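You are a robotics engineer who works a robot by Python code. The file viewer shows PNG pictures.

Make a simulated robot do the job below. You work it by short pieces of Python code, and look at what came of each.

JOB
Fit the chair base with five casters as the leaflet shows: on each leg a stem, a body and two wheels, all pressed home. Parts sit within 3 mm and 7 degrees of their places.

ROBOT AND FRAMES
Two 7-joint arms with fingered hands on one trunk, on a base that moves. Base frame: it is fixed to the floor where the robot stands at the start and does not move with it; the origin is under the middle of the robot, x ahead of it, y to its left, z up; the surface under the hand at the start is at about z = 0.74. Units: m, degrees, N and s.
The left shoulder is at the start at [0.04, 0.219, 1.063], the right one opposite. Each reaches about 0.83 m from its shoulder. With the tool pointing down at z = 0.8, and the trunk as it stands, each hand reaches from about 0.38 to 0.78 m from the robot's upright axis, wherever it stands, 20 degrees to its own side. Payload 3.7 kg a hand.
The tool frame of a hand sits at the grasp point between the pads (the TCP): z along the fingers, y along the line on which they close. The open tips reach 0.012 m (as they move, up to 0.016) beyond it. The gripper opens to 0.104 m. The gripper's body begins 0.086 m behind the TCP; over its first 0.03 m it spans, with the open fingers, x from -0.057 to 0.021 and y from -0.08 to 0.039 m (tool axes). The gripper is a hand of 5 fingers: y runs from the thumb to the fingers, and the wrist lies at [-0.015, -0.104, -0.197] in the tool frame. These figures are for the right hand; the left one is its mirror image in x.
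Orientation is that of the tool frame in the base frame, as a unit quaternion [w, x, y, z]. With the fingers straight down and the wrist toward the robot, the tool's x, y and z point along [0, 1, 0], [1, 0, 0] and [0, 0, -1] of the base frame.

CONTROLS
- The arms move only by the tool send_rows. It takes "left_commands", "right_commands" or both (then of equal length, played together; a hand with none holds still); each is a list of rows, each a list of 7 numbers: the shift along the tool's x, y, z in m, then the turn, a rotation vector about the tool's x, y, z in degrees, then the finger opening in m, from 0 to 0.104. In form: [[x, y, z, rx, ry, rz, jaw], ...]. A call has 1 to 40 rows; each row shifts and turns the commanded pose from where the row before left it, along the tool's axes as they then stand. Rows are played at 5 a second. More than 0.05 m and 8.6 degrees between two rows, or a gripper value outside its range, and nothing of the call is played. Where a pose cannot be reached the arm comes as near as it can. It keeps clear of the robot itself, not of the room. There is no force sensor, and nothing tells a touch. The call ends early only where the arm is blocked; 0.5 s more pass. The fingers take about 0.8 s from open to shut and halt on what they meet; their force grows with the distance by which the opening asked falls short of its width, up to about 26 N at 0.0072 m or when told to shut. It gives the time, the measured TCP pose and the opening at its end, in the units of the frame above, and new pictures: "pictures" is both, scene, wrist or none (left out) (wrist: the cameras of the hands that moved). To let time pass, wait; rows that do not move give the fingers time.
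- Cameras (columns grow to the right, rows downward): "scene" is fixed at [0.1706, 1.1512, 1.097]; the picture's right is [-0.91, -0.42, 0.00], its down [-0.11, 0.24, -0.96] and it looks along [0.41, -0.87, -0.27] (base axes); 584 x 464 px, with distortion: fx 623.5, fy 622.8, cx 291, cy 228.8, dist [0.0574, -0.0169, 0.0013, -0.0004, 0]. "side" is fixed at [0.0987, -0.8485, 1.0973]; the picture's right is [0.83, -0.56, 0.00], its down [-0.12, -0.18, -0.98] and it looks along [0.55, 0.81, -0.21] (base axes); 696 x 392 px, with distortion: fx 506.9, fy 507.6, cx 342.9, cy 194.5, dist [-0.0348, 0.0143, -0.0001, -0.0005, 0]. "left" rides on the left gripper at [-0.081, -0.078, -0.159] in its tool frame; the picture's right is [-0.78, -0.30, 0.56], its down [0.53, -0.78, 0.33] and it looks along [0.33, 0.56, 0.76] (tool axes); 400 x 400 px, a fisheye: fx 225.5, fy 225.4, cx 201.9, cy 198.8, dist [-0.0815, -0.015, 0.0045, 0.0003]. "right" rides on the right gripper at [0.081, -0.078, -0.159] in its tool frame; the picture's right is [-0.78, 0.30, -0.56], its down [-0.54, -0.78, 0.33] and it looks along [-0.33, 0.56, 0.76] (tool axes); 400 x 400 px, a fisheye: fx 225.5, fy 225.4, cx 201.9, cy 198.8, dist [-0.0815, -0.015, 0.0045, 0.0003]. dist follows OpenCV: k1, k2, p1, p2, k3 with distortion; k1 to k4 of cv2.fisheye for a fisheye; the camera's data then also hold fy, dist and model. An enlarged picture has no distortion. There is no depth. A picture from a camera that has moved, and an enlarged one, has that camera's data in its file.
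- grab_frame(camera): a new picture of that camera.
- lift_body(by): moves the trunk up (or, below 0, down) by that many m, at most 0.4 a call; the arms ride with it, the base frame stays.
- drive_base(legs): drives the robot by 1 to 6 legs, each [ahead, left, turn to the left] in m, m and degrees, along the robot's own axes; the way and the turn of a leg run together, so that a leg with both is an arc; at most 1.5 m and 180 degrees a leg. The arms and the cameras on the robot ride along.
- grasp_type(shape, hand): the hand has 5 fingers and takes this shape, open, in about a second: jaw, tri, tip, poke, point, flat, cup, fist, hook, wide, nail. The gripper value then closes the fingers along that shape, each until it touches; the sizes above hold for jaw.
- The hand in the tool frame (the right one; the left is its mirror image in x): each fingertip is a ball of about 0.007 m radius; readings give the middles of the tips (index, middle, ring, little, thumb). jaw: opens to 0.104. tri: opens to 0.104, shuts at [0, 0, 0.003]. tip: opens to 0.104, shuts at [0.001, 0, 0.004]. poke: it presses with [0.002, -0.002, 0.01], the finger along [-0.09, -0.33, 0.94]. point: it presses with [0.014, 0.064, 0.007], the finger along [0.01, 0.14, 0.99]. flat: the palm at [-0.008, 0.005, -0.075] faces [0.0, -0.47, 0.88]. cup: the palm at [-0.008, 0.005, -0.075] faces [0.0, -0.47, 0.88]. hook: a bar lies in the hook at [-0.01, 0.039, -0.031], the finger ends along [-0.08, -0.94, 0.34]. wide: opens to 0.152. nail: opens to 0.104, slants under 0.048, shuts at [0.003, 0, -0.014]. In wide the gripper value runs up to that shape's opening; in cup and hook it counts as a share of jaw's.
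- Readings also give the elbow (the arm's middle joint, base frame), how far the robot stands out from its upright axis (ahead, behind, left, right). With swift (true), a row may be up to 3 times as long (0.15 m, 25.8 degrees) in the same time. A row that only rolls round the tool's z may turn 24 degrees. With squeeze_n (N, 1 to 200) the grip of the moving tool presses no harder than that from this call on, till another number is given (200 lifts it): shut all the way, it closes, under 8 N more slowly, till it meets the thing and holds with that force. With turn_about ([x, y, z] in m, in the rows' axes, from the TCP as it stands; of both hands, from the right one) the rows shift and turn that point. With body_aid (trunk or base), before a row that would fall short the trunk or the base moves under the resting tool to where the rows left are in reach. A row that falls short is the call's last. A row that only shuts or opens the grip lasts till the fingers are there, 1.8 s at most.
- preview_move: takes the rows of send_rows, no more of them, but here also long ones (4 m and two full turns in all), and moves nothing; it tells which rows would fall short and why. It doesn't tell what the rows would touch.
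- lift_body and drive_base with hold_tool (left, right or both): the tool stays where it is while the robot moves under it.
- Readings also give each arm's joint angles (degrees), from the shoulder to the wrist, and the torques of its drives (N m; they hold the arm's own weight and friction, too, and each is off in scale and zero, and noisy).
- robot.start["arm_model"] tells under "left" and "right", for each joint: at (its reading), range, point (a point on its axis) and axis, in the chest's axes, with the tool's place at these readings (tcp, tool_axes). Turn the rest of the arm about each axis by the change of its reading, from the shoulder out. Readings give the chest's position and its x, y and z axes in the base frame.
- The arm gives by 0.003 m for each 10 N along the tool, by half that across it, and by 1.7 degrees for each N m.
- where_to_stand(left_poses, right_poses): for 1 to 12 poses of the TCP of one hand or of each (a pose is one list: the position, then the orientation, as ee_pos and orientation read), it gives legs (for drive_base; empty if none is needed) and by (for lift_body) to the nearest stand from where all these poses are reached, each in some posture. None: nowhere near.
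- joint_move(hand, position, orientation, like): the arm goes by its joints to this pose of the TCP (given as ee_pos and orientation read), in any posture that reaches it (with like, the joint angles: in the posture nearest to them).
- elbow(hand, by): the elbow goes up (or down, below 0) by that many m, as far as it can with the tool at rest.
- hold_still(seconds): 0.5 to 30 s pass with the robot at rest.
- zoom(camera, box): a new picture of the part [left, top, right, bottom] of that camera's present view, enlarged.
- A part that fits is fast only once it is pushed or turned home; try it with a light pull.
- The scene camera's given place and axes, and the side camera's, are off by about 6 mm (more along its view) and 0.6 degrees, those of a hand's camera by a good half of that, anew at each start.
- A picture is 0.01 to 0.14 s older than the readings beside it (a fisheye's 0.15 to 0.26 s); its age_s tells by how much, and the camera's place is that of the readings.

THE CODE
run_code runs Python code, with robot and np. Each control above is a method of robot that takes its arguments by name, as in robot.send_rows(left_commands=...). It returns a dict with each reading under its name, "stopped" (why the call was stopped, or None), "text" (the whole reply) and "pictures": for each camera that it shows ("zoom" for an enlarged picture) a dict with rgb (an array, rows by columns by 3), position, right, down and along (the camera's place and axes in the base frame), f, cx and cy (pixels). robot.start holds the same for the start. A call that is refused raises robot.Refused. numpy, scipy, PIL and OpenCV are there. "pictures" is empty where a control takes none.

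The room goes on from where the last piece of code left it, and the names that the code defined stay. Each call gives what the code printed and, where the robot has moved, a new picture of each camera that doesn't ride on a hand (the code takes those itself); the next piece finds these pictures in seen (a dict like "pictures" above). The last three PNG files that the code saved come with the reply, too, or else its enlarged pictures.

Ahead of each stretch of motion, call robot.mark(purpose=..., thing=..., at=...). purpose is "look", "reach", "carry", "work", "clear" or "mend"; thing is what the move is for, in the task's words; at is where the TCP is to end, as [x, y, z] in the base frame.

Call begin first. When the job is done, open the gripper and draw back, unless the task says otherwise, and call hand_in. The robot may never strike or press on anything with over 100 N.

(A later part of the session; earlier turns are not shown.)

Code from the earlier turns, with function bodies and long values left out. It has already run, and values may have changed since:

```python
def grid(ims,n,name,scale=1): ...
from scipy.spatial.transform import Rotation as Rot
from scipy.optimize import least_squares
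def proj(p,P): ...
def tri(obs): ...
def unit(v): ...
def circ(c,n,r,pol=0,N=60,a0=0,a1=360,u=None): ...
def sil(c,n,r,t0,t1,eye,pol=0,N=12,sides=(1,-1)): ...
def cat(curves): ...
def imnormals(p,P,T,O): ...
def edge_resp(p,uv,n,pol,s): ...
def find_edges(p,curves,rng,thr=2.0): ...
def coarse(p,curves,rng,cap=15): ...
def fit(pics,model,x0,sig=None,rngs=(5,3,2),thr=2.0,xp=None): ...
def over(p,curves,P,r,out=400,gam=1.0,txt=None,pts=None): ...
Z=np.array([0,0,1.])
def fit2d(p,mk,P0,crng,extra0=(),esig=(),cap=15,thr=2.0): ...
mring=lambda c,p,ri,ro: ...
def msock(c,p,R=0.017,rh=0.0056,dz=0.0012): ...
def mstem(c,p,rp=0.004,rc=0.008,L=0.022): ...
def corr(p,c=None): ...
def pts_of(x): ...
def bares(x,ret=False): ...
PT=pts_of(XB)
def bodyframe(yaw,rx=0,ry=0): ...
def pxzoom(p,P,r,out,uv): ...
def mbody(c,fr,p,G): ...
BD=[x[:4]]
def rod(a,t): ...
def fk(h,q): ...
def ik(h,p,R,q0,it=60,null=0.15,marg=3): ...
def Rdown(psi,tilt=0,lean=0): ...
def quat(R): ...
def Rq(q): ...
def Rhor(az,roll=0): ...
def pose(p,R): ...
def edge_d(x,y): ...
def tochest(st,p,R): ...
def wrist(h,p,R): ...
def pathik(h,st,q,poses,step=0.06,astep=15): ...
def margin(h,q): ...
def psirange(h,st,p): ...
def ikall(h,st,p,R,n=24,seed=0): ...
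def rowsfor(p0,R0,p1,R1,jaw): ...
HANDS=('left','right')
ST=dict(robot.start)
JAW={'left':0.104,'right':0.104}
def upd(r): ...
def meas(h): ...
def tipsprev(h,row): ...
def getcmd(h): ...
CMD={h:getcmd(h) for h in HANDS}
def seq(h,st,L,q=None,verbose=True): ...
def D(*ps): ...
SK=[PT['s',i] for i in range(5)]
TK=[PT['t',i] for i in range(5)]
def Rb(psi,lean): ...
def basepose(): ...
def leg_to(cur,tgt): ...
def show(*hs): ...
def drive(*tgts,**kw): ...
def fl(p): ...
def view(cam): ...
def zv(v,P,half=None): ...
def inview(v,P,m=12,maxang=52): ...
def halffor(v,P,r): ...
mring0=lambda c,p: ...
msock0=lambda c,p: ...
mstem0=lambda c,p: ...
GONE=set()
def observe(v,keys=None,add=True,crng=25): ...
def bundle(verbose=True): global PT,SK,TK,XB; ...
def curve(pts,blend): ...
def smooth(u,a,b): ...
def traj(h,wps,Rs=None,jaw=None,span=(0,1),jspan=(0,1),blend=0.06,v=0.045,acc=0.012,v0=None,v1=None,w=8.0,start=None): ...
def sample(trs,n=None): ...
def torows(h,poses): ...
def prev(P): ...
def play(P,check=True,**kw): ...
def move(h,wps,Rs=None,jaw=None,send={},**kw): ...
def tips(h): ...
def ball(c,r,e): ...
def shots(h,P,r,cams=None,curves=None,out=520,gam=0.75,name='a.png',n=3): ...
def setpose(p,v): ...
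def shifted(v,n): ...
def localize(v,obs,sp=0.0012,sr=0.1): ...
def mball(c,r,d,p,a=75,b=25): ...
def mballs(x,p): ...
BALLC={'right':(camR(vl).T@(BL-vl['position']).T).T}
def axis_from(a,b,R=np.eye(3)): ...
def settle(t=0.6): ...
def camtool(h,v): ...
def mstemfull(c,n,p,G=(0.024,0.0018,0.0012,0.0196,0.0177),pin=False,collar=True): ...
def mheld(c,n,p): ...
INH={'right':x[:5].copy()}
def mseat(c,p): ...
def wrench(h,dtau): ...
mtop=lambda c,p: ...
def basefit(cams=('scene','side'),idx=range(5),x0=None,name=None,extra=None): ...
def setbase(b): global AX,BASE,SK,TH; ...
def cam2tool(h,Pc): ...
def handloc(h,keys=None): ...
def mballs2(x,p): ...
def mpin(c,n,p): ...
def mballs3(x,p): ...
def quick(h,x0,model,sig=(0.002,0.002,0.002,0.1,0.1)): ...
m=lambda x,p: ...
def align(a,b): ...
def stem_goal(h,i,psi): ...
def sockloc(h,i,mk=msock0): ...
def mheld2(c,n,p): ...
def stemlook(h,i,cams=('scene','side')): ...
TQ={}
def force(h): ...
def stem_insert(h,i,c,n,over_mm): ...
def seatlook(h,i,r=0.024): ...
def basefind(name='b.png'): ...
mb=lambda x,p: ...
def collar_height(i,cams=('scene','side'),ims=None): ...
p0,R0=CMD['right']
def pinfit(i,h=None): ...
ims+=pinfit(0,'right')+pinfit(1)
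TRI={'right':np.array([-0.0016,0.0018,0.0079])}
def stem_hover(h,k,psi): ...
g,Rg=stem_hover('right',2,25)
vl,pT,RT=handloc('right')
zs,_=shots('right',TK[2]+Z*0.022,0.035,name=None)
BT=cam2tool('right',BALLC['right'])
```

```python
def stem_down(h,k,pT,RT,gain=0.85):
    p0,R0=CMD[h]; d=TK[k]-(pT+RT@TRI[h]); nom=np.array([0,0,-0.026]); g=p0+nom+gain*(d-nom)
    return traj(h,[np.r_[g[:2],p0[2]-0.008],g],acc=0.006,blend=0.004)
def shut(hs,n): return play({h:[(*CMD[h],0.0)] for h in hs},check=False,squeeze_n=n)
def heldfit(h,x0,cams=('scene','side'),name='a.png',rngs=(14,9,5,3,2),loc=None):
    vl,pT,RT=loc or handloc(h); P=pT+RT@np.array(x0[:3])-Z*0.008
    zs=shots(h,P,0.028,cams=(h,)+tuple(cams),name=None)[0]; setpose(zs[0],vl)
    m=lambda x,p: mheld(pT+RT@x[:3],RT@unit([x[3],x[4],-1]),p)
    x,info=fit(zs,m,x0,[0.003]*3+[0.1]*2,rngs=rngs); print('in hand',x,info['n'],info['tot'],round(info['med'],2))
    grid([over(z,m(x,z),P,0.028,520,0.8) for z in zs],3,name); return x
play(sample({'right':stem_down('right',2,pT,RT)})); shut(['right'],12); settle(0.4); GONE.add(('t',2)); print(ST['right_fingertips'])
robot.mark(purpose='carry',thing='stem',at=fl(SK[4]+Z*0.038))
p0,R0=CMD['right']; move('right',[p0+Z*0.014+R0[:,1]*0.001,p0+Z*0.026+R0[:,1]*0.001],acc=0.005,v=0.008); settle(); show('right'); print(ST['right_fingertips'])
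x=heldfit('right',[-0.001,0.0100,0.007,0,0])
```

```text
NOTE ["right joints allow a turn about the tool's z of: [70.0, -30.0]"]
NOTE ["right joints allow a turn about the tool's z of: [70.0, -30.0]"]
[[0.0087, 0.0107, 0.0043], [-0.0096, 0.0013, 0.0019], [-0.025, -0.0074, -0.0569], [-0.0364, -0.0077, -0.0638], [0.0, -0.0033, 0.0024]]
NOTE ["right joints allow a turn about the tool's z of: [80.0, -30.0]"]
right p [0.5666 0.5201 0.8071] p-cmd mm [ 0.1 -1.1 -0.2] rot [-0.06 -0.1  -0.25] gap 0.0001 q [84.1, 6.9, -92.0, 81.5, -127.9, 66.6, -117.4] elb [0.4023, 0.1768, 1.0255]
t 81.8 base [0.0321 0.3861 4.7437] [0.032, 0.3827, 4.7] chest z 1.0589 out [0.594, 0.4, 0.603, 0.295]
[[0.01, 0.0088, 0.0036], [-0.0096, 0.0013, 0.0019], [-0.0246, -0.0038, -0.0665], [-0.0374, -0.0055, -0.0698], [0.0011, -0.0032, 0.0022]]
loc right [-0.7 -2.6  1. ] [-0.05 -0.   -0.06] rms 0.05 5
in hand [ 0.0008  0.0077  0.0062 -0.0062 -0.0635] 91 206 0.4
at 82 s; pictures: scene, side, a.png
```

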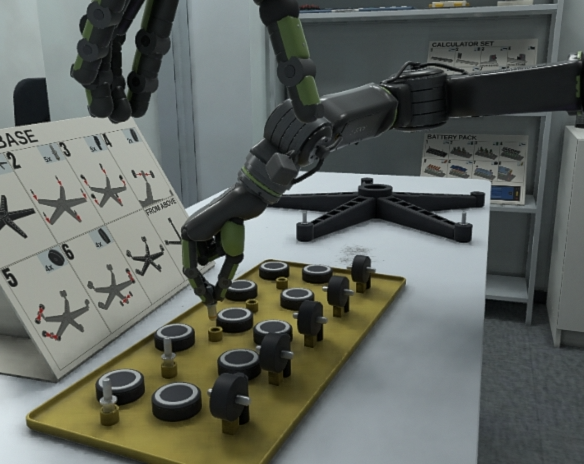

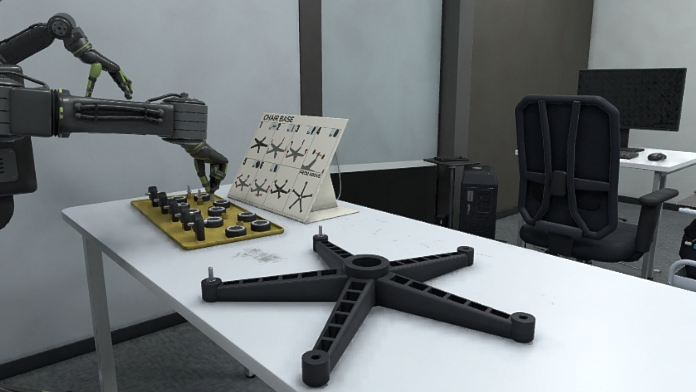

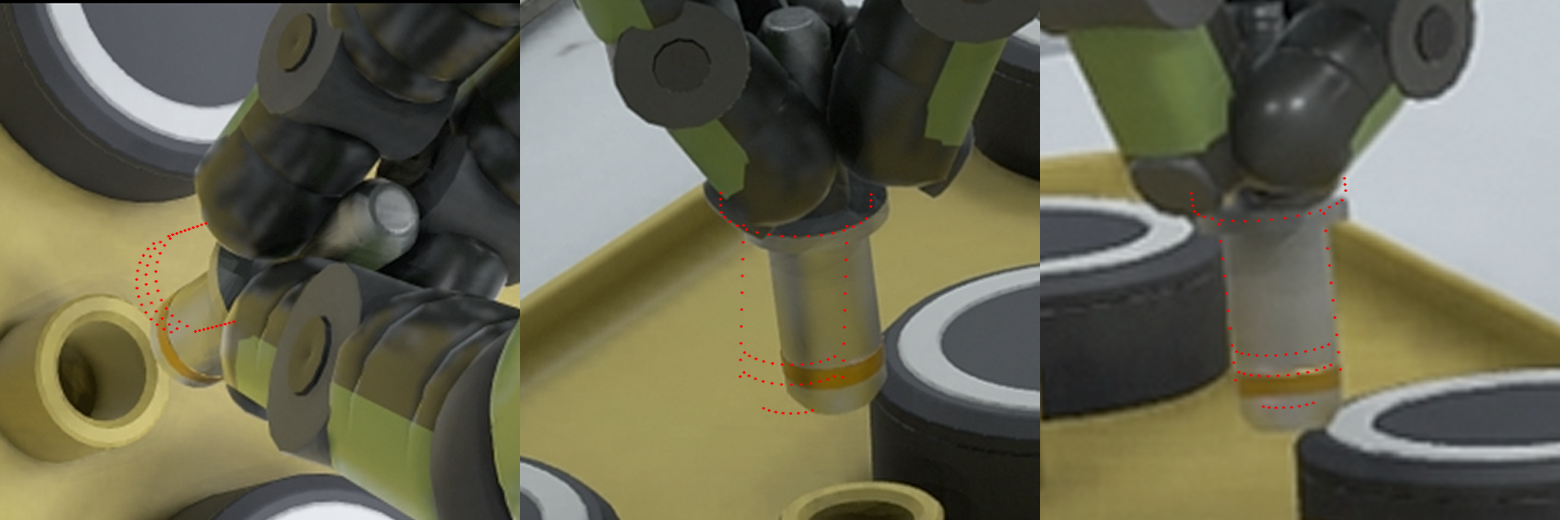

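```python
def trayfit(apply=True):
    obs=[]
    for cam in ('scene','side'):
        o,im=observe(view(cam),[k for k in PT if k[0]=='w' and k not in GONE],add=False,crng=45); obs+=o
    c0=np.mean([PT[k] for k in PT if k[0]=='w'],0)
    def mv(x,P): return c0+Rot.from_euler('z',x[2]).apply(P-c0)+[x[0],x[1],0]
    o=least_squares(lambda x:np.concatenate([proj(z,mv(x,PT[k]))[0]-uv for z,k,uv in obs]),np.zeros(3),loss='cauchy',f_scale=1,x_scale=1e-3)
    print('tray moved',(o.x[:2]*1000).round(2),np.degrees(o.x[2]).round(3),len(obs),'res px',abs(o.fun).max().round(1),np.median(abs(o.fun)).round(2))
    if apply:
        for k in PT:
            if k[0]!='s': PT[k]=mv(o.x,PT[k])
        for b in BD: b[:3]=mv(o.x,b[:3]); b[3]+=o.x[2]
        TK[:]=[PT['t',i] for i in range(5)]
trayfit()
def heldfit(h,x0,cams=('scene','side'),name='a.png',loc=None,extra=None,model=mheld,zs0=None):
    if zs0 is None:
        vl,pT,RT=loc or handloc(h); P=pT+RT@np.array(x0[:3])-Z*0.008
        zs=shots(h,P,0.028,cams=(h,)+tuple(cams),name=None)[0]; setpose(zs[0],vl)
    else: zs,pT,RT=zs0; P=pT+RT@np.array(x0[:3])-Z*0.012
    m=lambda x,p: model(pT+RT@x[:3],RT@unit([x[3],x[4],-1]),p)
    best=None
    for da,db in [(0,0),(0.07,0),(-0.07,0),(0,0.08),(0,-0.08),(0,0.15)]:
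        x=np.array(x0,float)+[0,0,0,da,db]; c=pT+RT@x[:3]
        ob=[(z,proj(z,c)[0]+coarse(z,m(x,z),int(0.007*z['f']/((c-z['position'])@z['along'])),8)[0]) for z in zs]
        if len(ob)>1: x[:3]=RT.T@(tri(ob)[0]-pT)
        x,info=fit(zs,m,x,[0.003]*3+[0.1]*2,rngs=(8,5,3,2)); sc=info['n']/info['tot']-0.3*info['med']
        if best is None or sc>best[0]: best=(sc,x,info)
        if sc>0.87: break
    sc,x,info=best; print('in hand',x,info['n'],info['tot'],round(info['med'],2))
    grid([over(z,m(x,z)+(extra(z) if extra else []),P,0.03,520,0.8) for z in zs],3,name); INH[h]=x; return x
x=heldfit('right',[0,0.005,0.007,0,0.08])
```

```text
tray moved [0.03 0.05] 0.041 16 res px 0.7 0.12
loc right [-0.7 -2.5  0.9] [-0.05  0.02 -0.03] rms 0.05 6
in hand [-0.0012  0.0062  0.0082  0.1155  0.0519] 186 206 0.29
at 82 s; pictures: a.png
```

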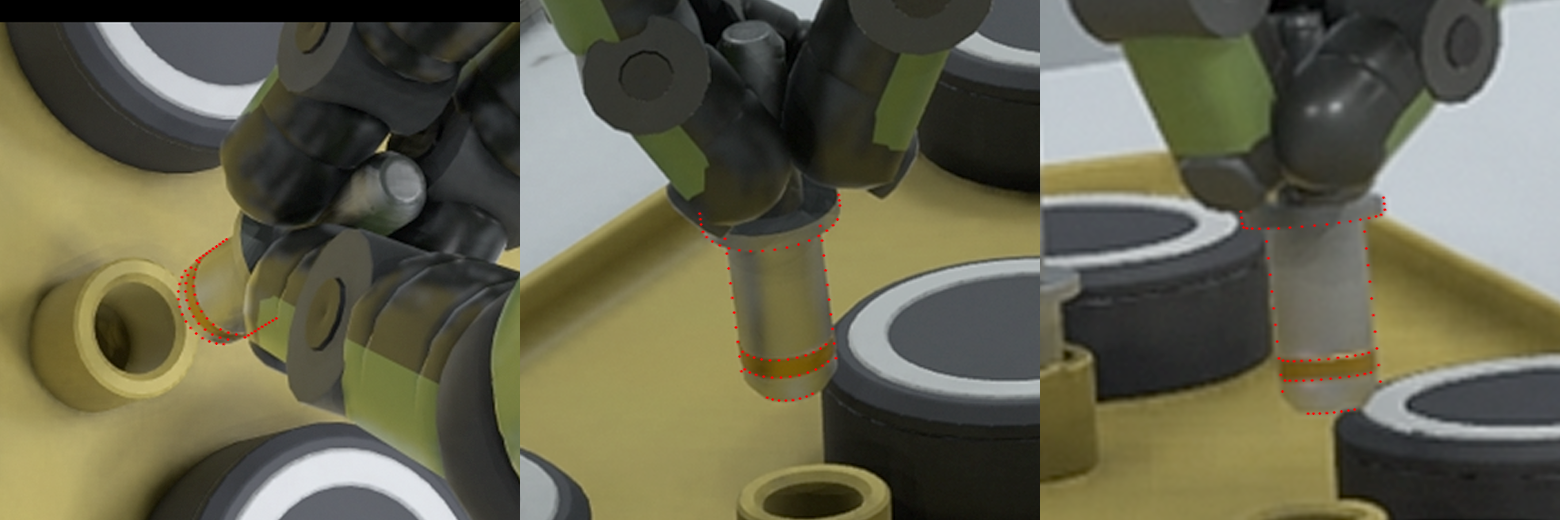

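```python
g,Rg=stem_goal('right',4,-60); p0=CMD['right'][0]
robot.mark(purpose='carry',thing='stem',at=fl(g))
move('right',[p0+Z*0.07,[0.55,0.1,0.885],np.r_[g[:2]+[0.02,0.05],0.875],np.r_[g[:2],0.85],g],Rg,span=(0.05,0.8),blend=[0.05,0.2,0.04,0.02]); settle(); show('right'); print(ST['right_fingertips'])
def stemlook(h,i,cams=('scene','side')):
    z,pT,RT=sockloc(h,i); zs=[z]+shots(h,SK[i]+Z*0.014,0.03,cams=cams,name=None)[0]
    x=heldfit(h,INH[h],zs0=(zs,pT,RT),extra=lambda z:msock0(SK[i],z))
    c=pT+RT@x[:3]; n=RT@unit([x[3],x[4],-1]); print('tip-socket mm',((c-0.024*n-SK[i])*1000).round(2),'axis',n); return c,n
c,n=stemlook('right',4)
```

```text
NOTE ["right joints allow a turn about the tool's z of: [100.0, -20.0]"]
right p [ 0.3804 -0.3591  0.8164] p-cmd mm [0.2 0.3 0.6] rot [ 0.16 -0.07 -0.25] gap 0.0001 q [83.3, 107.4, -97.1, 79.3, -112.0, 43.4, -127.5] elb [0.0372, -0.1406, 1.0673]
t 87.8 base [0.0289 0.3806 4.7437] [0.032, 0.3827, 4.7] chest z 1.0624 out [0.452, 0.4, 0.6, 0.821]
[[0.0081, 0.0062, 0.0031], [-0.009, 0.0007, 0.0033], [-0.0246, -0.0038, -0.0665], [-0.0374, -0.0055, -0.0698], [0.0019, 0.0008, 0.0016]]
socket in hand cam [ 0.4  0.2 -0.1] 72 116 0.22
in hand [-0.0012  0.014   0.0064 -0.0332  0.0601] 100 206 0.37
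tip-socket mm [ 6.76 -5.    8.13] axis [-0.1268 -0.0825  0.9885]
at 88 s; pictures: scene, side, a.png
```

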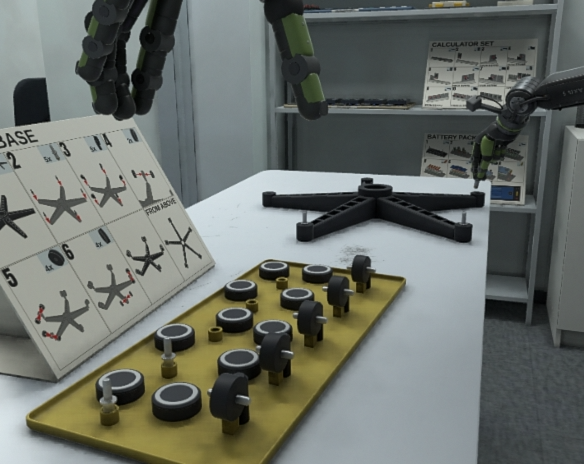

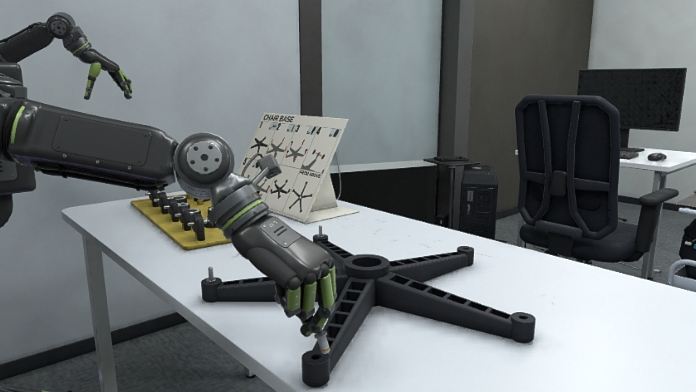

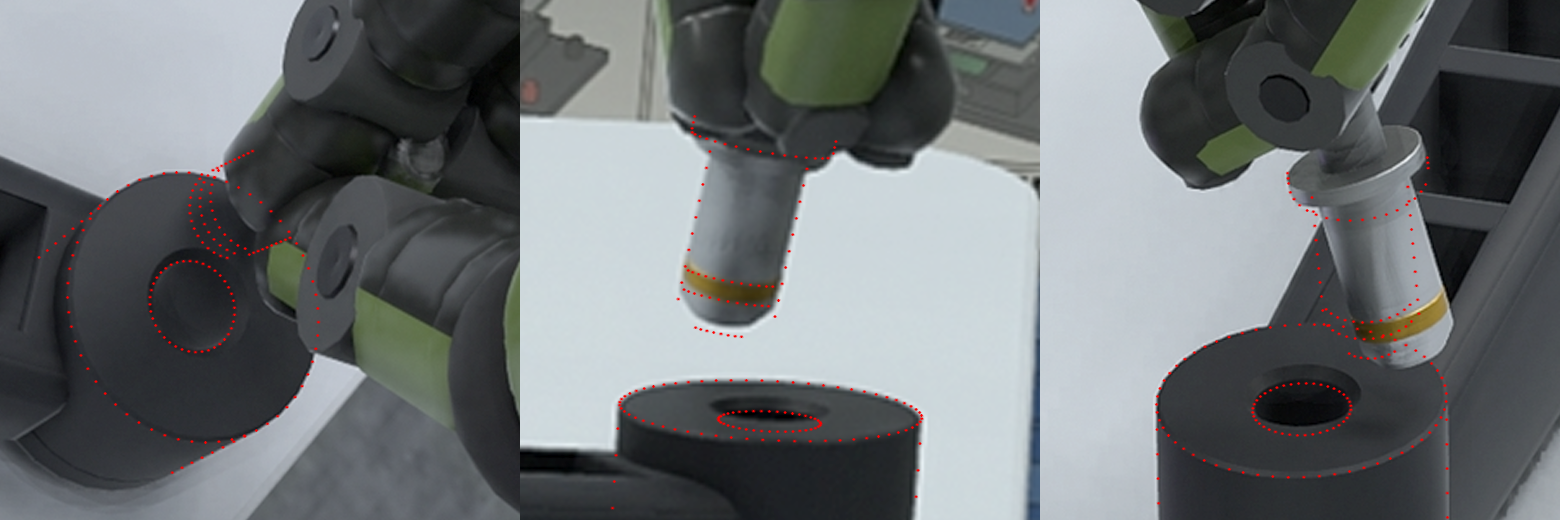

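```python
z,pT,RT=sockloc('right',4); zs=[z]+shots('right',SK[4]+Z*0.02,0.03,cams=('scene','side'),name=None)[0]
Pc=pT+RT@np.array([-0.0012,0.0062,0.0082])-Z*0.012
tp=tri([(zs[1],pxzoom(zs[1],Pc,0.03,520,(208,316))),(zs[2],pxzoom(zs[2],Pc,0.03,520,(372,347)))]); cl=tri([(zs[1],pxzoom(zs[1],Pc,0.03,520,(244,133))),(zs[2],pxzoom(zs[2],Pc,0.03,520,(316,158)))])
print(tp,cl,np.linalg.norm(tp[0]-cl[0])); n0=RT.T@unit(cl[0]-tp[0]); x0=np.r_[RT.T@(cl[0]-pT),n0[:2]/-n0[2]]; print(x0)
def mheld3(c,n,p):
    if p['cam'] in HANDS: return [circ(c+n*0.022,n,0.0028,0,16)]
    return mheld(c,n,p)
m=lambda x,p: mheld3(pT+RT@x[:3],RT@unit([x[3],x[4],-1]),p)
x,info=fit(zs,m,x0,[0.003]*3+[0.2]*2,rngs=(10,8,5,3,2)); print(x,info['n'],info['tot'],info['med'],info['sd'])
c=pT+RT@x[:3]; n=RT@unit([x[3],x[4],-1]); print('tip-socket mm',((c-0.024*n-SK[4])*1000).round(2),'axis',n, 'pin top in tool',(x[:3]+0.022*unit([x[3],x[4],-1]))*1000)
grid([over(z,m(x,z),SK[4]+Z*0.03,0.036,540,0.6) for z in zs],3,'a.png')
```

```text
socket in hand cam [ 0.4  0.2 -0.1] 75 116 0.28
(array([ 0.3909, -0.3766,  0.7867]), [0.0007377082255345527, 0.0007377082255346531]) (array([ 0.3872, -0.3712,  0.8093]), [0.00040187531116109586, 0.000401875311161034]) 0.023569324894137177
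[-0.0005  0.0133  0.0068  0.0975 -0.2335]
[-0.0006  0.0133  0.0063  0.0898 -0.2476] 147 164 0.19988813182492696 [0.0001 0.0001 0.     0.0044 0.0048]
tip-socket mm [  7.86 -11.76   8.98] axis [-0.1679  0.2373  0.9568] pin top in tool [  1.2931   8.0361 -14.9664]
at 88 s; pictures: a.png
```

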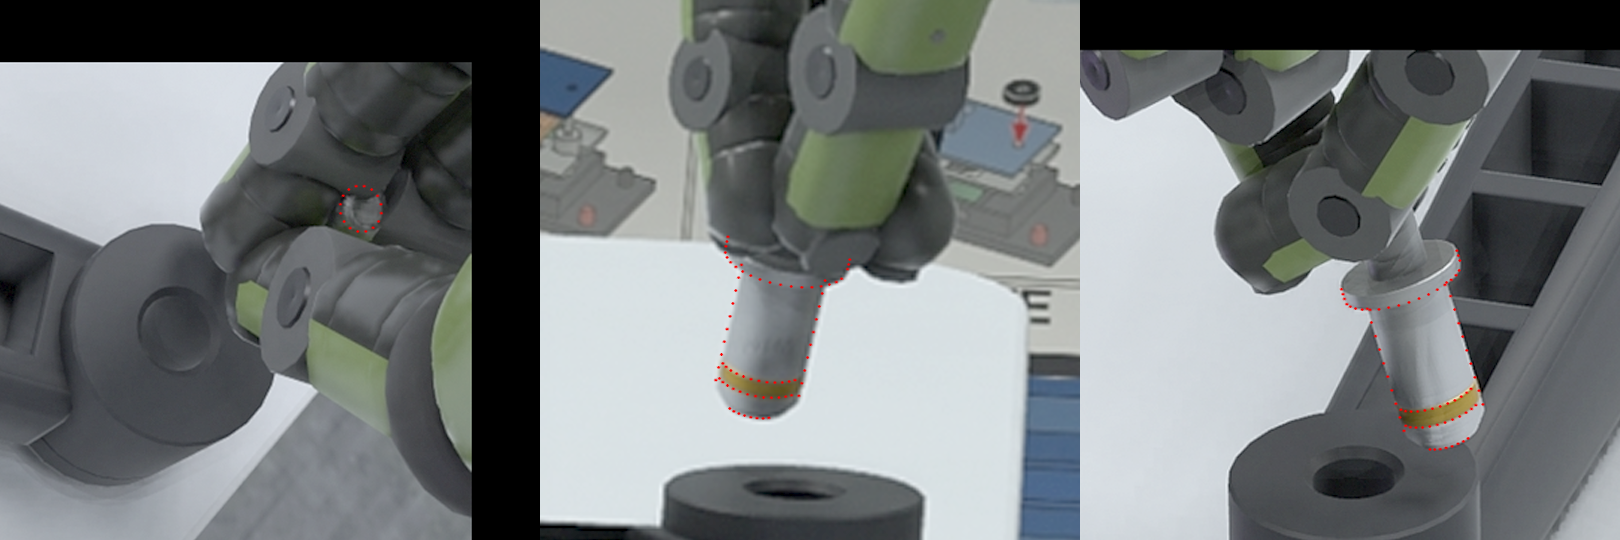

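```python
INH['right']=x
p0,R0=CMD['right']; A=align(n,Z); tip=c-0.024*n
p1=SK[4]+Z*0.003+A@(p0-tip); R1=A@R0
robot.mark(purpose='carry',thing='stem',at=fl(p1))
poses=[]
for s in (0.1,0.33,0.62,0.87,1.0):
    As=Rot.from_rotvec(s*Rot.from_matrix(A).as_rotvec()).as_matrix(); poses.append((tip+(SK[4]+Z*0.003-tip)*s+As@(p0-tip),As@R0,0.0))
print(prev({'right':poses+[(p1-Z*0.04,R1,0.0)]}))
play({'right':poses}); settle(); show('right'); print(ST['right_fingertips'])
def stemlook(h,i,cams=('scene','side'),model=mheld):
    z,pT,RT=sockloc(h,i,lambda c,p:mtop(c,p)+[circ(c,Z,0.0072,0,30)]); zs=[z]+shots(h,SK[i]+Z*0.014,0.03,cams=cams,name=None)[0]
    m=lambda x,p: model(pT+RT@x[:3],RT@unit([x[3],x[4],-1]),p)
    x,info=fit(zs,m,INH[h],[0.003]*3+[0.2]*2,rngs=(14,10,8,5,3,2)); print(x,info['n'],info['tot'],round(info['med'],2))
    grid([over(z,m(x,z)+mtop(SK[i],z),SK[i]+Z*0.016,0.034,540,0.7) for z in zs],3,'a.png'); INH[h]=x
    c=pT+RT@x[:3]; n=RT@unit([x[3],x[4],-1]); print('tip-socket mm',((c-0.024*n-SK[i])*1000).round(2),'axis',n); return c,n
c,n=stemlook('right',4,model=mheld3)
```

```text
['every row is in reach']
NOTE ["right joints allow a turn about the tool's z of: [70.0, -10.0]"]
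right p [ 0.3786 -0.355   0.8159] p-cmd mm [0.9 0.2 1.3] rot [ 0.2  -0.1  -0.12] gap 0.0001 q [83.9, 97.9, -92.5, 60.6, -92.8, 60.7, -147.8] elb [0.0906, -0.1483, 1.0642]
t 89.3 base [0.0292 0.3805 4.7437] [0.032, 0.3827, 4.7] chest z 1.0624 out [0.452, 0.4, 0.6, 0.836]
[[0.0081, 0.0062, 0.0031], [-0.009, 0.0007, 0.0033], [-0.0246, -0.0038, -0.0665], [-0.0374, -0.0055, -0.0698], [0.0019, 0.0008, 0.0016]]
socket in hand cam [ 0.9 -1.4  0.6] 65 106 0.38
[-0.0008  0.0131  0.0058  0.0905 -0.2841] 154 164 0.3
tip-socket mm [0.39 1.37 2.55] axis [-0.0168  0.0284  0.9995]
at 89 s; pictures: scene, side, a.png
```

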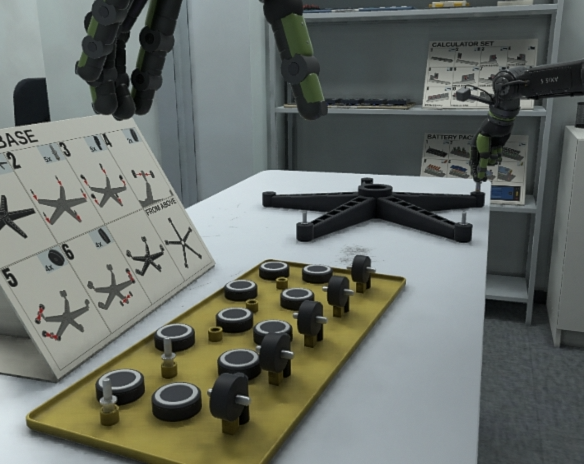

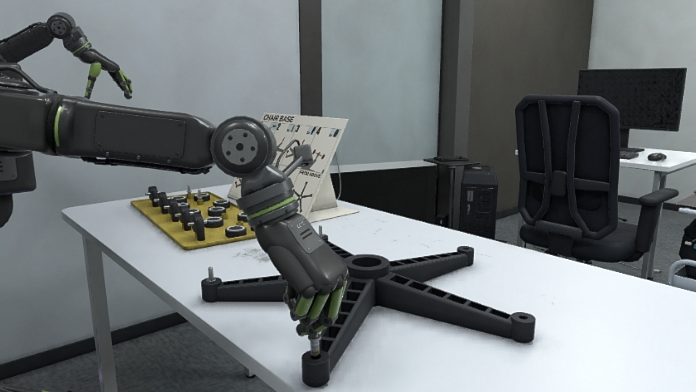

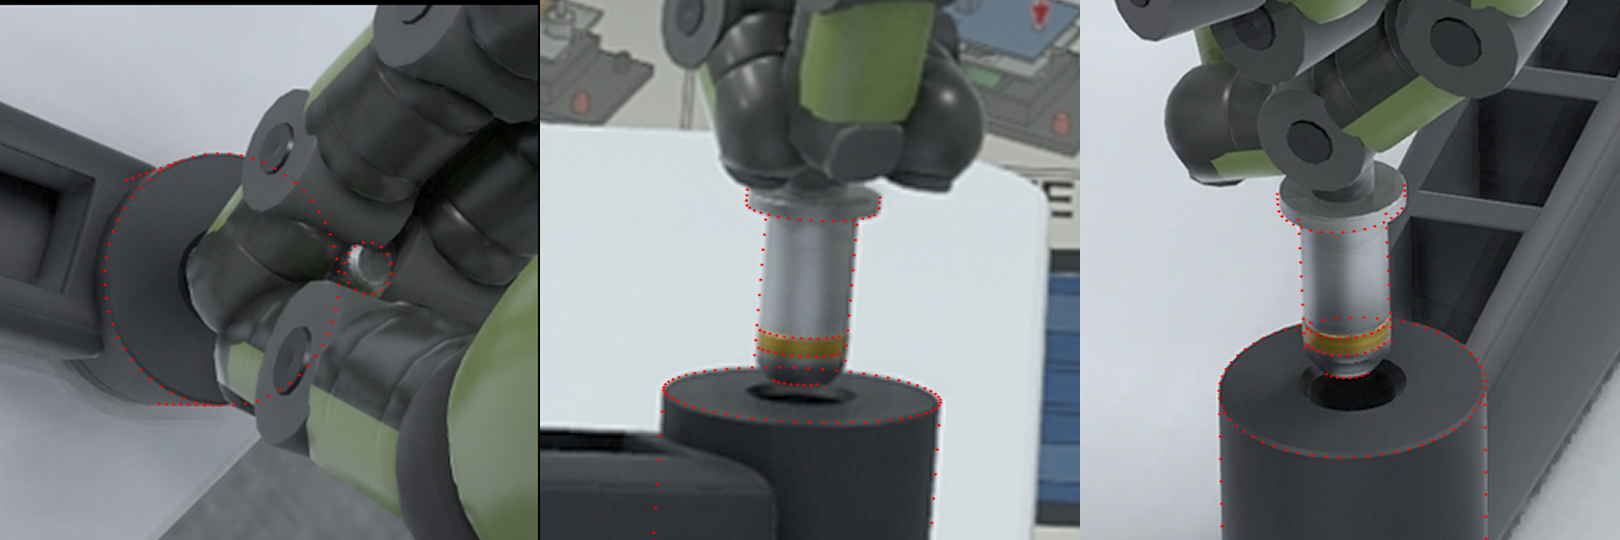

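```python
def stem_push(h,i,c,n,over_mm):
    p0,R0=CMD[h]; TQ[h]=np.array(ST[h+'_joint torques']); tip=c-0.024*n; mid=0.4*tip+0.6*c
    d=np.r_[(SK[i]-mid)[:2],0]; h0=tip[2]-SK[i][2]; L=h0+0.0218+over_mm/1000
    robot.mark(purpose='work',thing='stem',at=fl(p0+d-Z*(h0+0.022)))
    zz=[max(h0-0.002,0.001),h0+0.001,h0+0.005,h0+0.010,h0+0.015]; zz+=list(np.linspace(zz[-1],L,int(np.ceil((L-zz[-1])/0.004))+1)[1:])
    play({h:[(p0+d-Z*z,R0,JAW[h]) for z in zz]}); settle(); show(h); print('force',force(h),ST[h+'_fingertips'])
stem_push('right',4,c,n,13); zs,_=seatlook('right',4,0.028)
```

```text
NOTE ["right joints allow a turn about the tool's z of: [70.0, -10.0]"]
right p [ 0.3806 -0.3567  0.7885] p-cmd mm [ 3.   0.3 11.3] rot [-0.28 -1.02 -0.36] gap 0.0001 q [80.8, 96.4, -97.0, 58.4, -88.1, 53.6, -148.2] elb [0.0967, -0.1468, 1.0628]
t 91.5 base [0.0281 0.385  4.7437] [0.032, 0.3827, 4.7] chest z 1.0637 out [0.451, 0.4, 0.604, 0.837]
force [ 0.3  3.2 28.1] [[0.008, 0.0028, 0.0006], [-0.0102, -0.0028, 0.0009], [-0.0246, -0.0038, -0.0665], [-0.0374, -0.0055, -0.0698], [0.0014, 0.0009, 0.0027]]
at 92 s; pictures: scene, side, a.png
```

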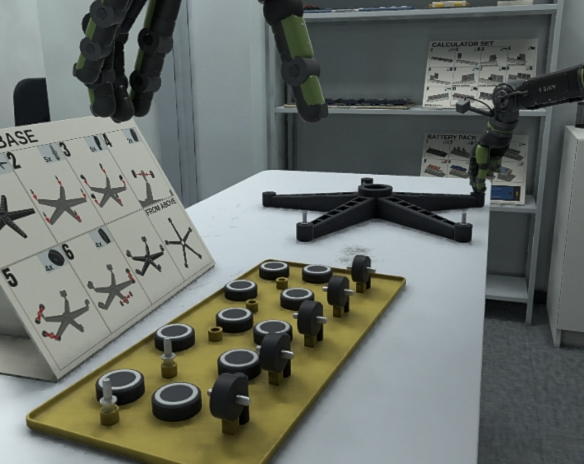

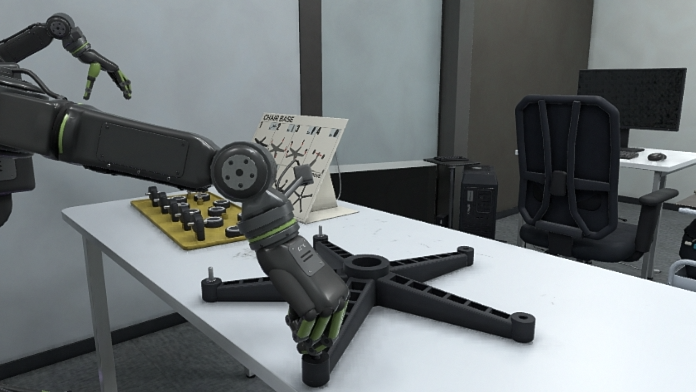

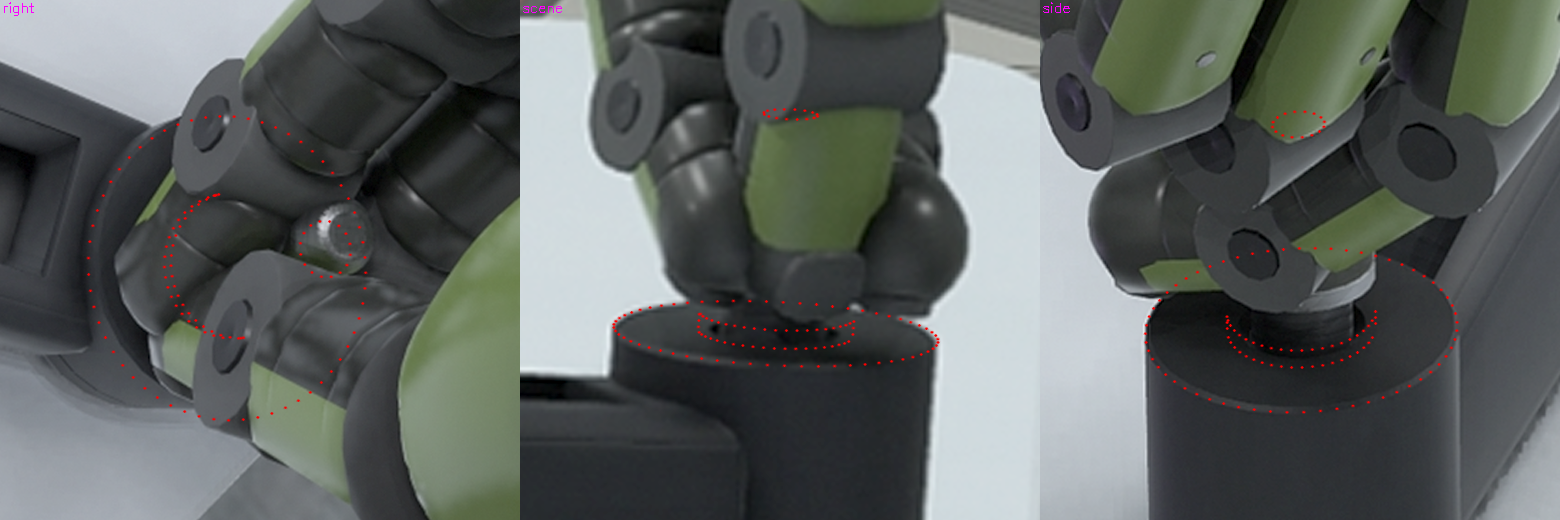

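```python
p0,R0=CMD['right']; move('right',[p0-Z*0.004],v=0.002,acc=0.003); settle(); show('right'); print(force('right'),ST['right_fingertips']); zs,_=seatlook('right',4,0.028)
```

```text
NOTE ["right joints allow a turn about the tool's z of: [70.0, -10.0]"]
right p [ 0.3803 -0.3556  0.7841] p-cmd mm [ 2.7  1.4 10.9] rot [-0.2  -0.88 -0.35] gap 0.0001 q [80.4, 96.1, -97.6, 58.1, -87.3, 53.0, -148.4] elb [0.102, -0.1486, 1.0618]
t 92.4 base [0.0284 0.3845 4.7437] [0.032, 0.3827, 4.7] chest z 1.0636 out [0.451, 0.4, 0.603, 0.837]
[ 0.9  3.3 24.4] [[0.008, 0.0028, 0.0006], [-0.0103, -0.0025, 0.002], [-0.0246, -0.0038, -0.0665], [-0.0374, -0.0055, -0.0698], [0.0014, 0.0009, 0.0027]]
at 92 s; pictures: scene, side, a.png
```

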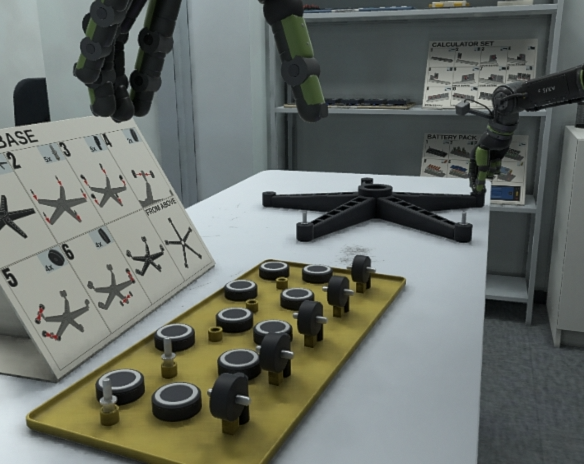

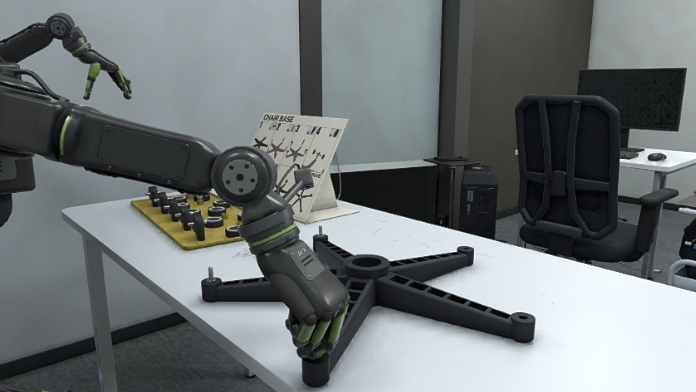

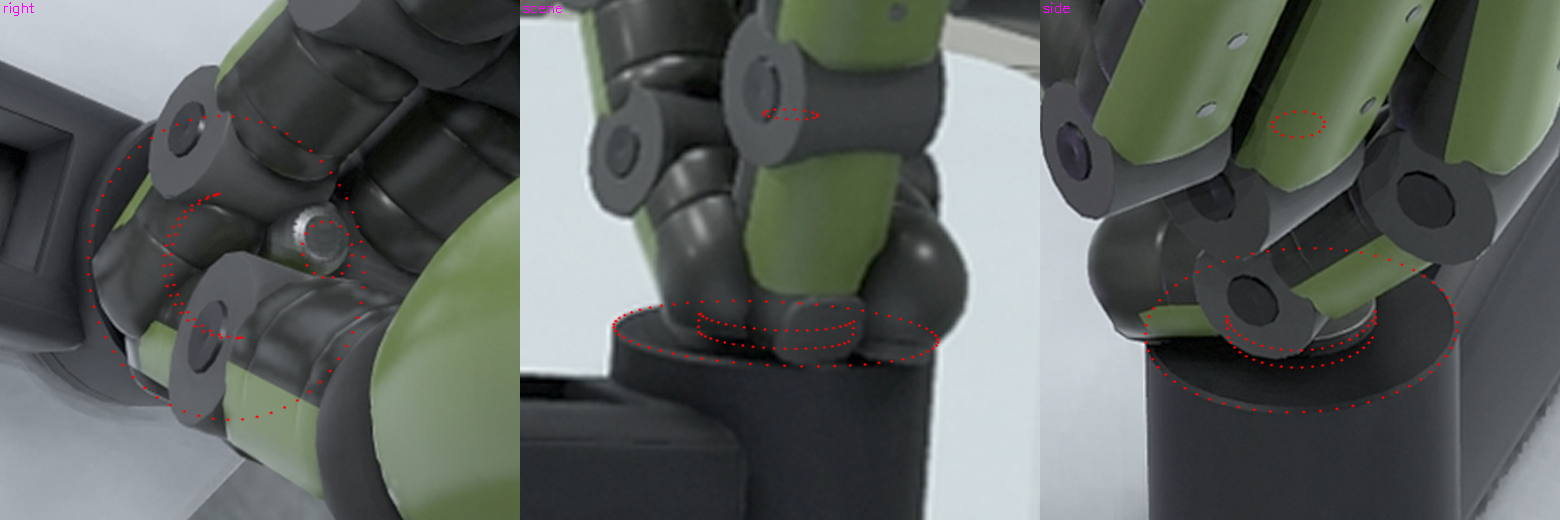

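```python
p0,R0=CMD['right']; robot.mark(purpose='clear',thing='stem',at=fl(p0+Z*0.045))
lat=np.array([0.0012,0.0005,0])
play({'right':[(p0+Z*z+lat*min(1,z/0.011),R0,0.0) for z in (0.005,0.010,0.013,0.016,0.019,0.022)]},squeeze_n=2); settle(); show('right'); print(force('right'),ST['right_fingertips']); zs,_=seatlook('right',4,0.035)
```

```text
NOTE ["right joints allow a turn about the tool's z of: [70.0, -10.0]"]
right p [ 0.3802 -0.3561  0.7955] p-cmd mm [1.4 0.4 0.3] rot [ 0.06 -0.01 -0.1 ] gap 0.0001 q [81.0, 96.9, -94.6, 59.4, -90.0, 56.6, -147.9] elb [0.0984, -0.1462, 1.062]
t 94.0 base [0.0295 0.3814 4.7437] [0.032, 0.3826, 4.7] chest z 1.062 out [0.452, 0.399, 0.599, 0.838]
[ 2.3 -1.3 -3.7] [[0.0083, 0.0082, 0.0045], [-0.0085, 0.0009, 0.0037], [-0.0251, -0.0067, -0.0595], [-0.0369, -0.0073, -0.0658], [0.0015, 0.0014, 0.0018]]
at 94 s; pictures: scene, side, a.png
```

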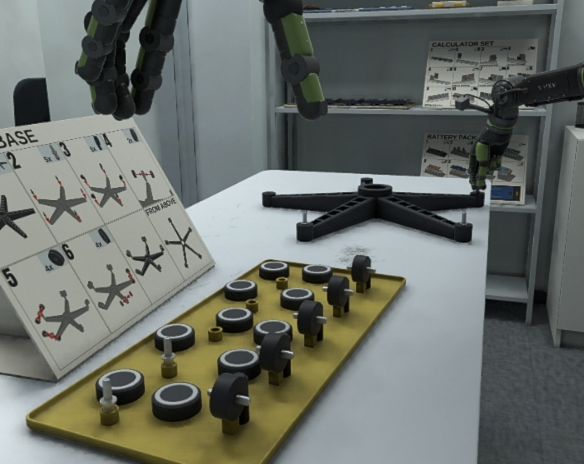

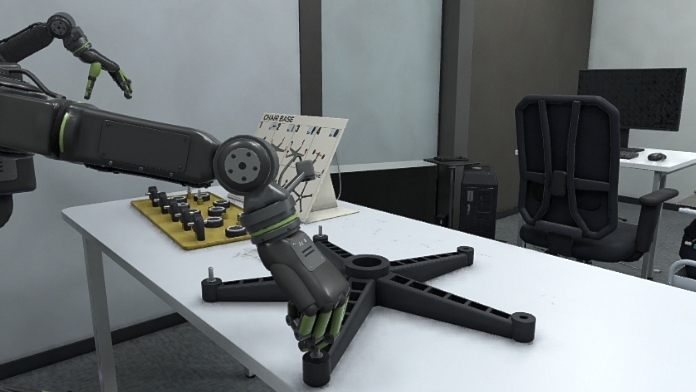

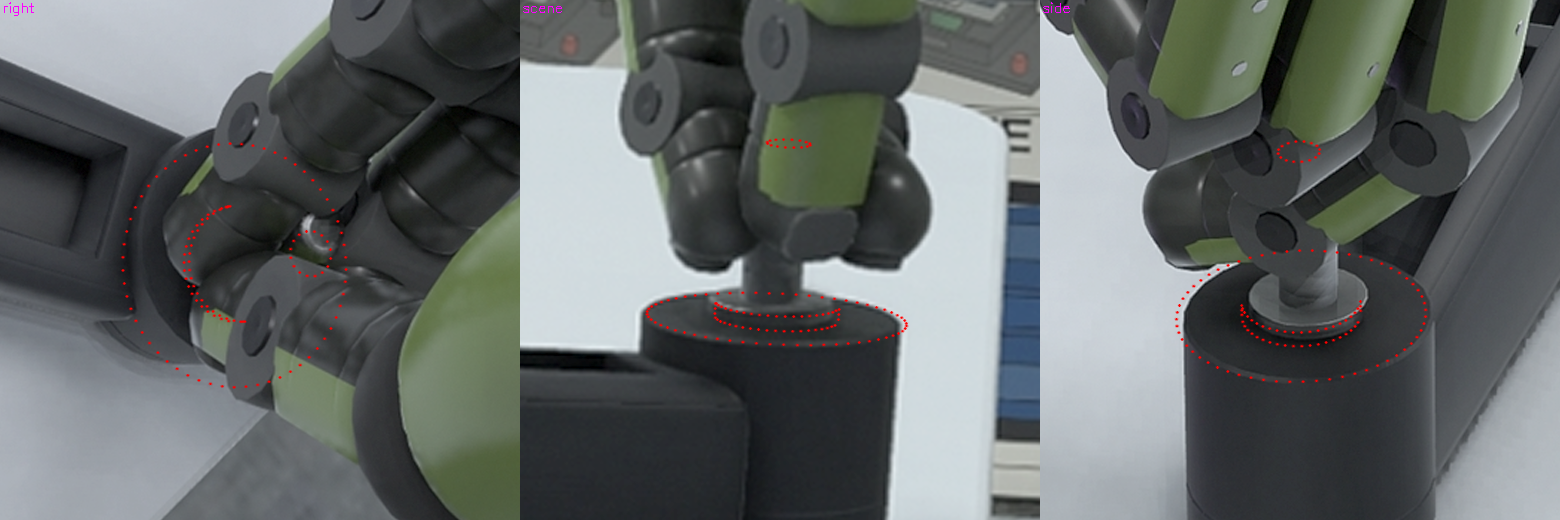

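```python
p0,R0=CMD['right']; POKE={'right':np.array([0.0030,0.0,0.0035])}
Rg=Rdown(-60,-8); g=SK[4]+Z*(0.024+0.0066+0.02)-Rg@POKE['right']+Z*-0.0045
print(Rg[:,2],R0[:,2])
robot.mark(purpose='reach',thing='stem',at=fl(g))
play({'right':[(p0+Z*0.004,R0,0.0),(p0+Z*0.009,R0,0.0),(p0+Z*0.015,R0,0.0)]+sample({'right':traj('right',[g],Rg,start=(p0+Z*0.015,R0,0.0),acc=0.005,v0=0.006)})['right']})
r=upd(robot.grasp_type(shape='poke',hand='right')); settle(); show('right'); print(ST['right_fingertips'])
setbase(basefit()); ims=pinfit(4)
def pokelook(h,i,cams=('scene','side')):
    zs,_=shots(h,SK[i]+Z*0.036,0.03,cams=cams,name=None); t0_=tips(h)[0]+Z*0.0042
    x,info=fit(zs,mb,t0_,[0.0012,0.0012,0.002],rngs=(10,8,5,3,2)); print('ball-reading',((x-t0_)*1000).round(1),info['n'],info['tot'],round(info['med'],2),'ball-pin',((x-SK[i]-Z*0.0306)*1000).round(1))
    return x,[over(z,mb(x,z),SK[i]+Z*0.036,0.03,400,0.7) for z in zs]
x,im2=pokelook('right',4); grid(ims+im2,4,'a.png')
```

```text
[ 0.0696 -0.1205 -0.9903] [-0.0431  0.2503 -0.9672]
NOTE ["right joints allow a turn about the tool's z of: [100.0, -20.0]"]
right p [ 0.3809 -0.3663  0.8265] p-cmd mm [ 0.5  0.  -0.9] rot [ 0.15  0.05 -0.03] gap 0.0001 q [81.2, 107.1, -94.3, 83.1, -124.1, 47.3, -120.9] elb [0.0373, -0.1417, 1.0711]
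t 97.5 base [0.0278 0.3802 4.7437] [0.032, 0.3827, 4.7] chest z 1.0602 out [0.452, 0.401, 0.6, 0.822]
[[0.0024, 0.0043, 0.004], [-0.0089, -0.0045, -0.0427], [-0.0248, -0.0061, -0.0509], [-0.0394, -0.0087, -0.0567], [0.0119, 0.0011, -0.0394]]
base moved mm/deg [ 0.28 -0.23] 0.137 n 646 760 0.38
pin E [0.41 0.52 2.49] [0.2 0. ] 137 152 0.26
ball-reading [-0.5 -1.4  0.2] 38 48 0.27 ball-pin [ 1.  -4.7 19.1]
at 97 s; pictures: scene, side, a.png
```

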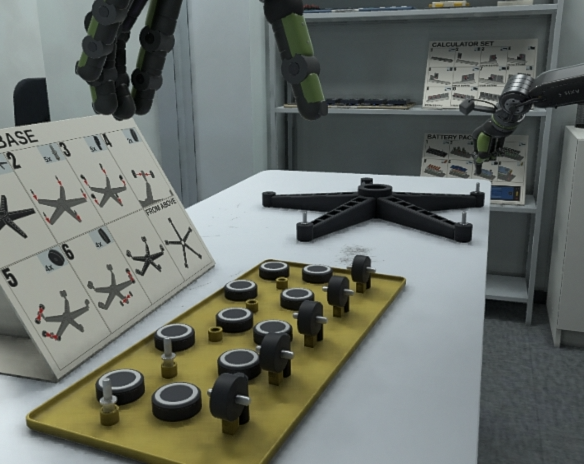

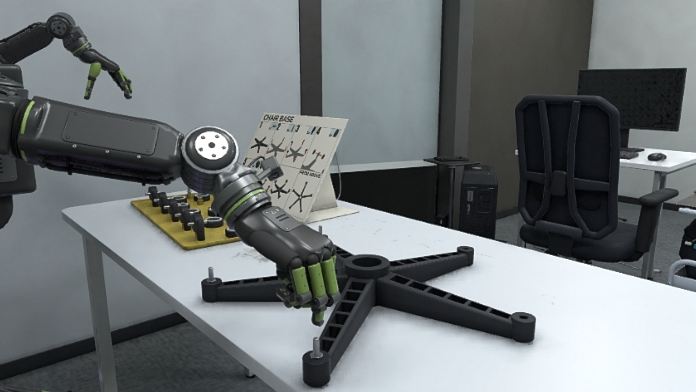

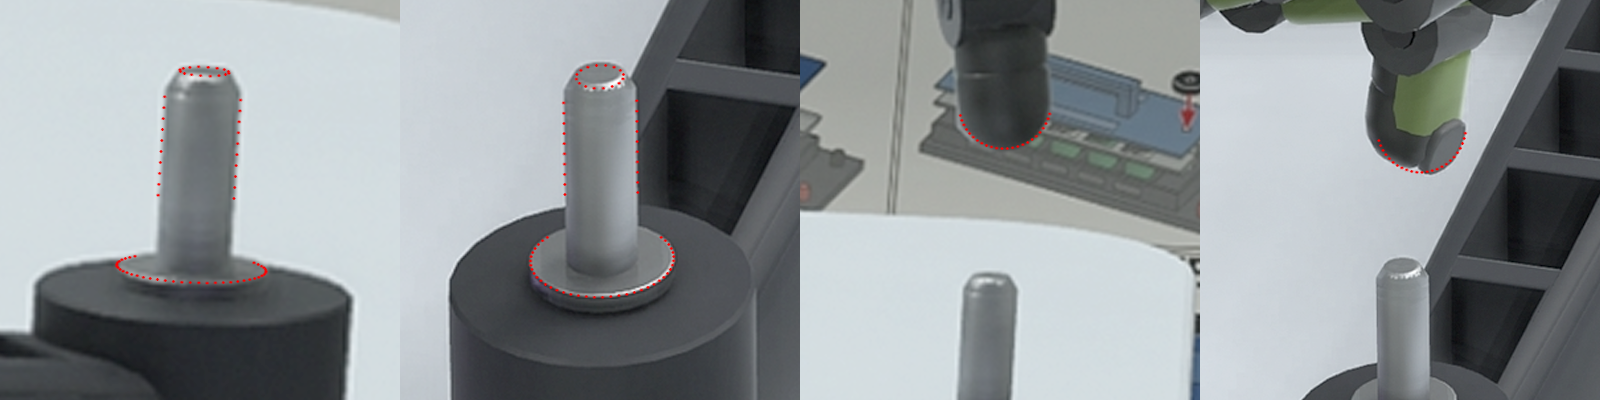

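```python
def poke(h,i,x,depth=0.012):
    d=SK[i]+Z*0.0306-x; p0,R0=CMD[h]; TQ[h]=np.array(ST[h+'_joint torques'])
    robot.mark(purpose='work',thing='stem',at=fl(p0+d))
    a=sample({h:traj(h,[p0+d+Z*0.009,p0+d+Z*0.003],acc=0.006,v1=0.003,blend=0.004)})[h]
    play({h:a+[(p0+d-Z*z,R0,JAW[h]) for z in np.linspace(0.0005,depth,int(np.ceil(depth/0.0035))+1)]}); settle(); show(h); print(force(h),ST[h+'_fingertips'][0])
poke('right',4,x+[0,0.001,0]); zs,_=seatlook('right',4,0.03); print(collar_height(4))
```

```text
NOTE ["right joints allow a turn about the tool's z of: [100.0, -20.0]"]
right p [ 0.3808 -0.3622  0.8077] p-cmd mm [ 1.4  0.4 11.4] rot [-0.22 -0.77 -0.11] gap 0.0001 q [79.7, 106.4, -97.8, 83.1, -126.9, 43.3, -115.4] elb [0.045, -0.1423, 1.0704]
t 99.3 base [0.0273 0.3844 4.7322] [0.032, 0.3826, 4.7] chest z 1.0597 out [0.451, 0.401, 0.602, 0.816]
[-4.3  3.6 26.1] [0.0022, -0.0016, 0.0036]
[[-0.61, 2.12], [0.25, 3.05]]
at 99 s; pictures: scene, side, a.png
```

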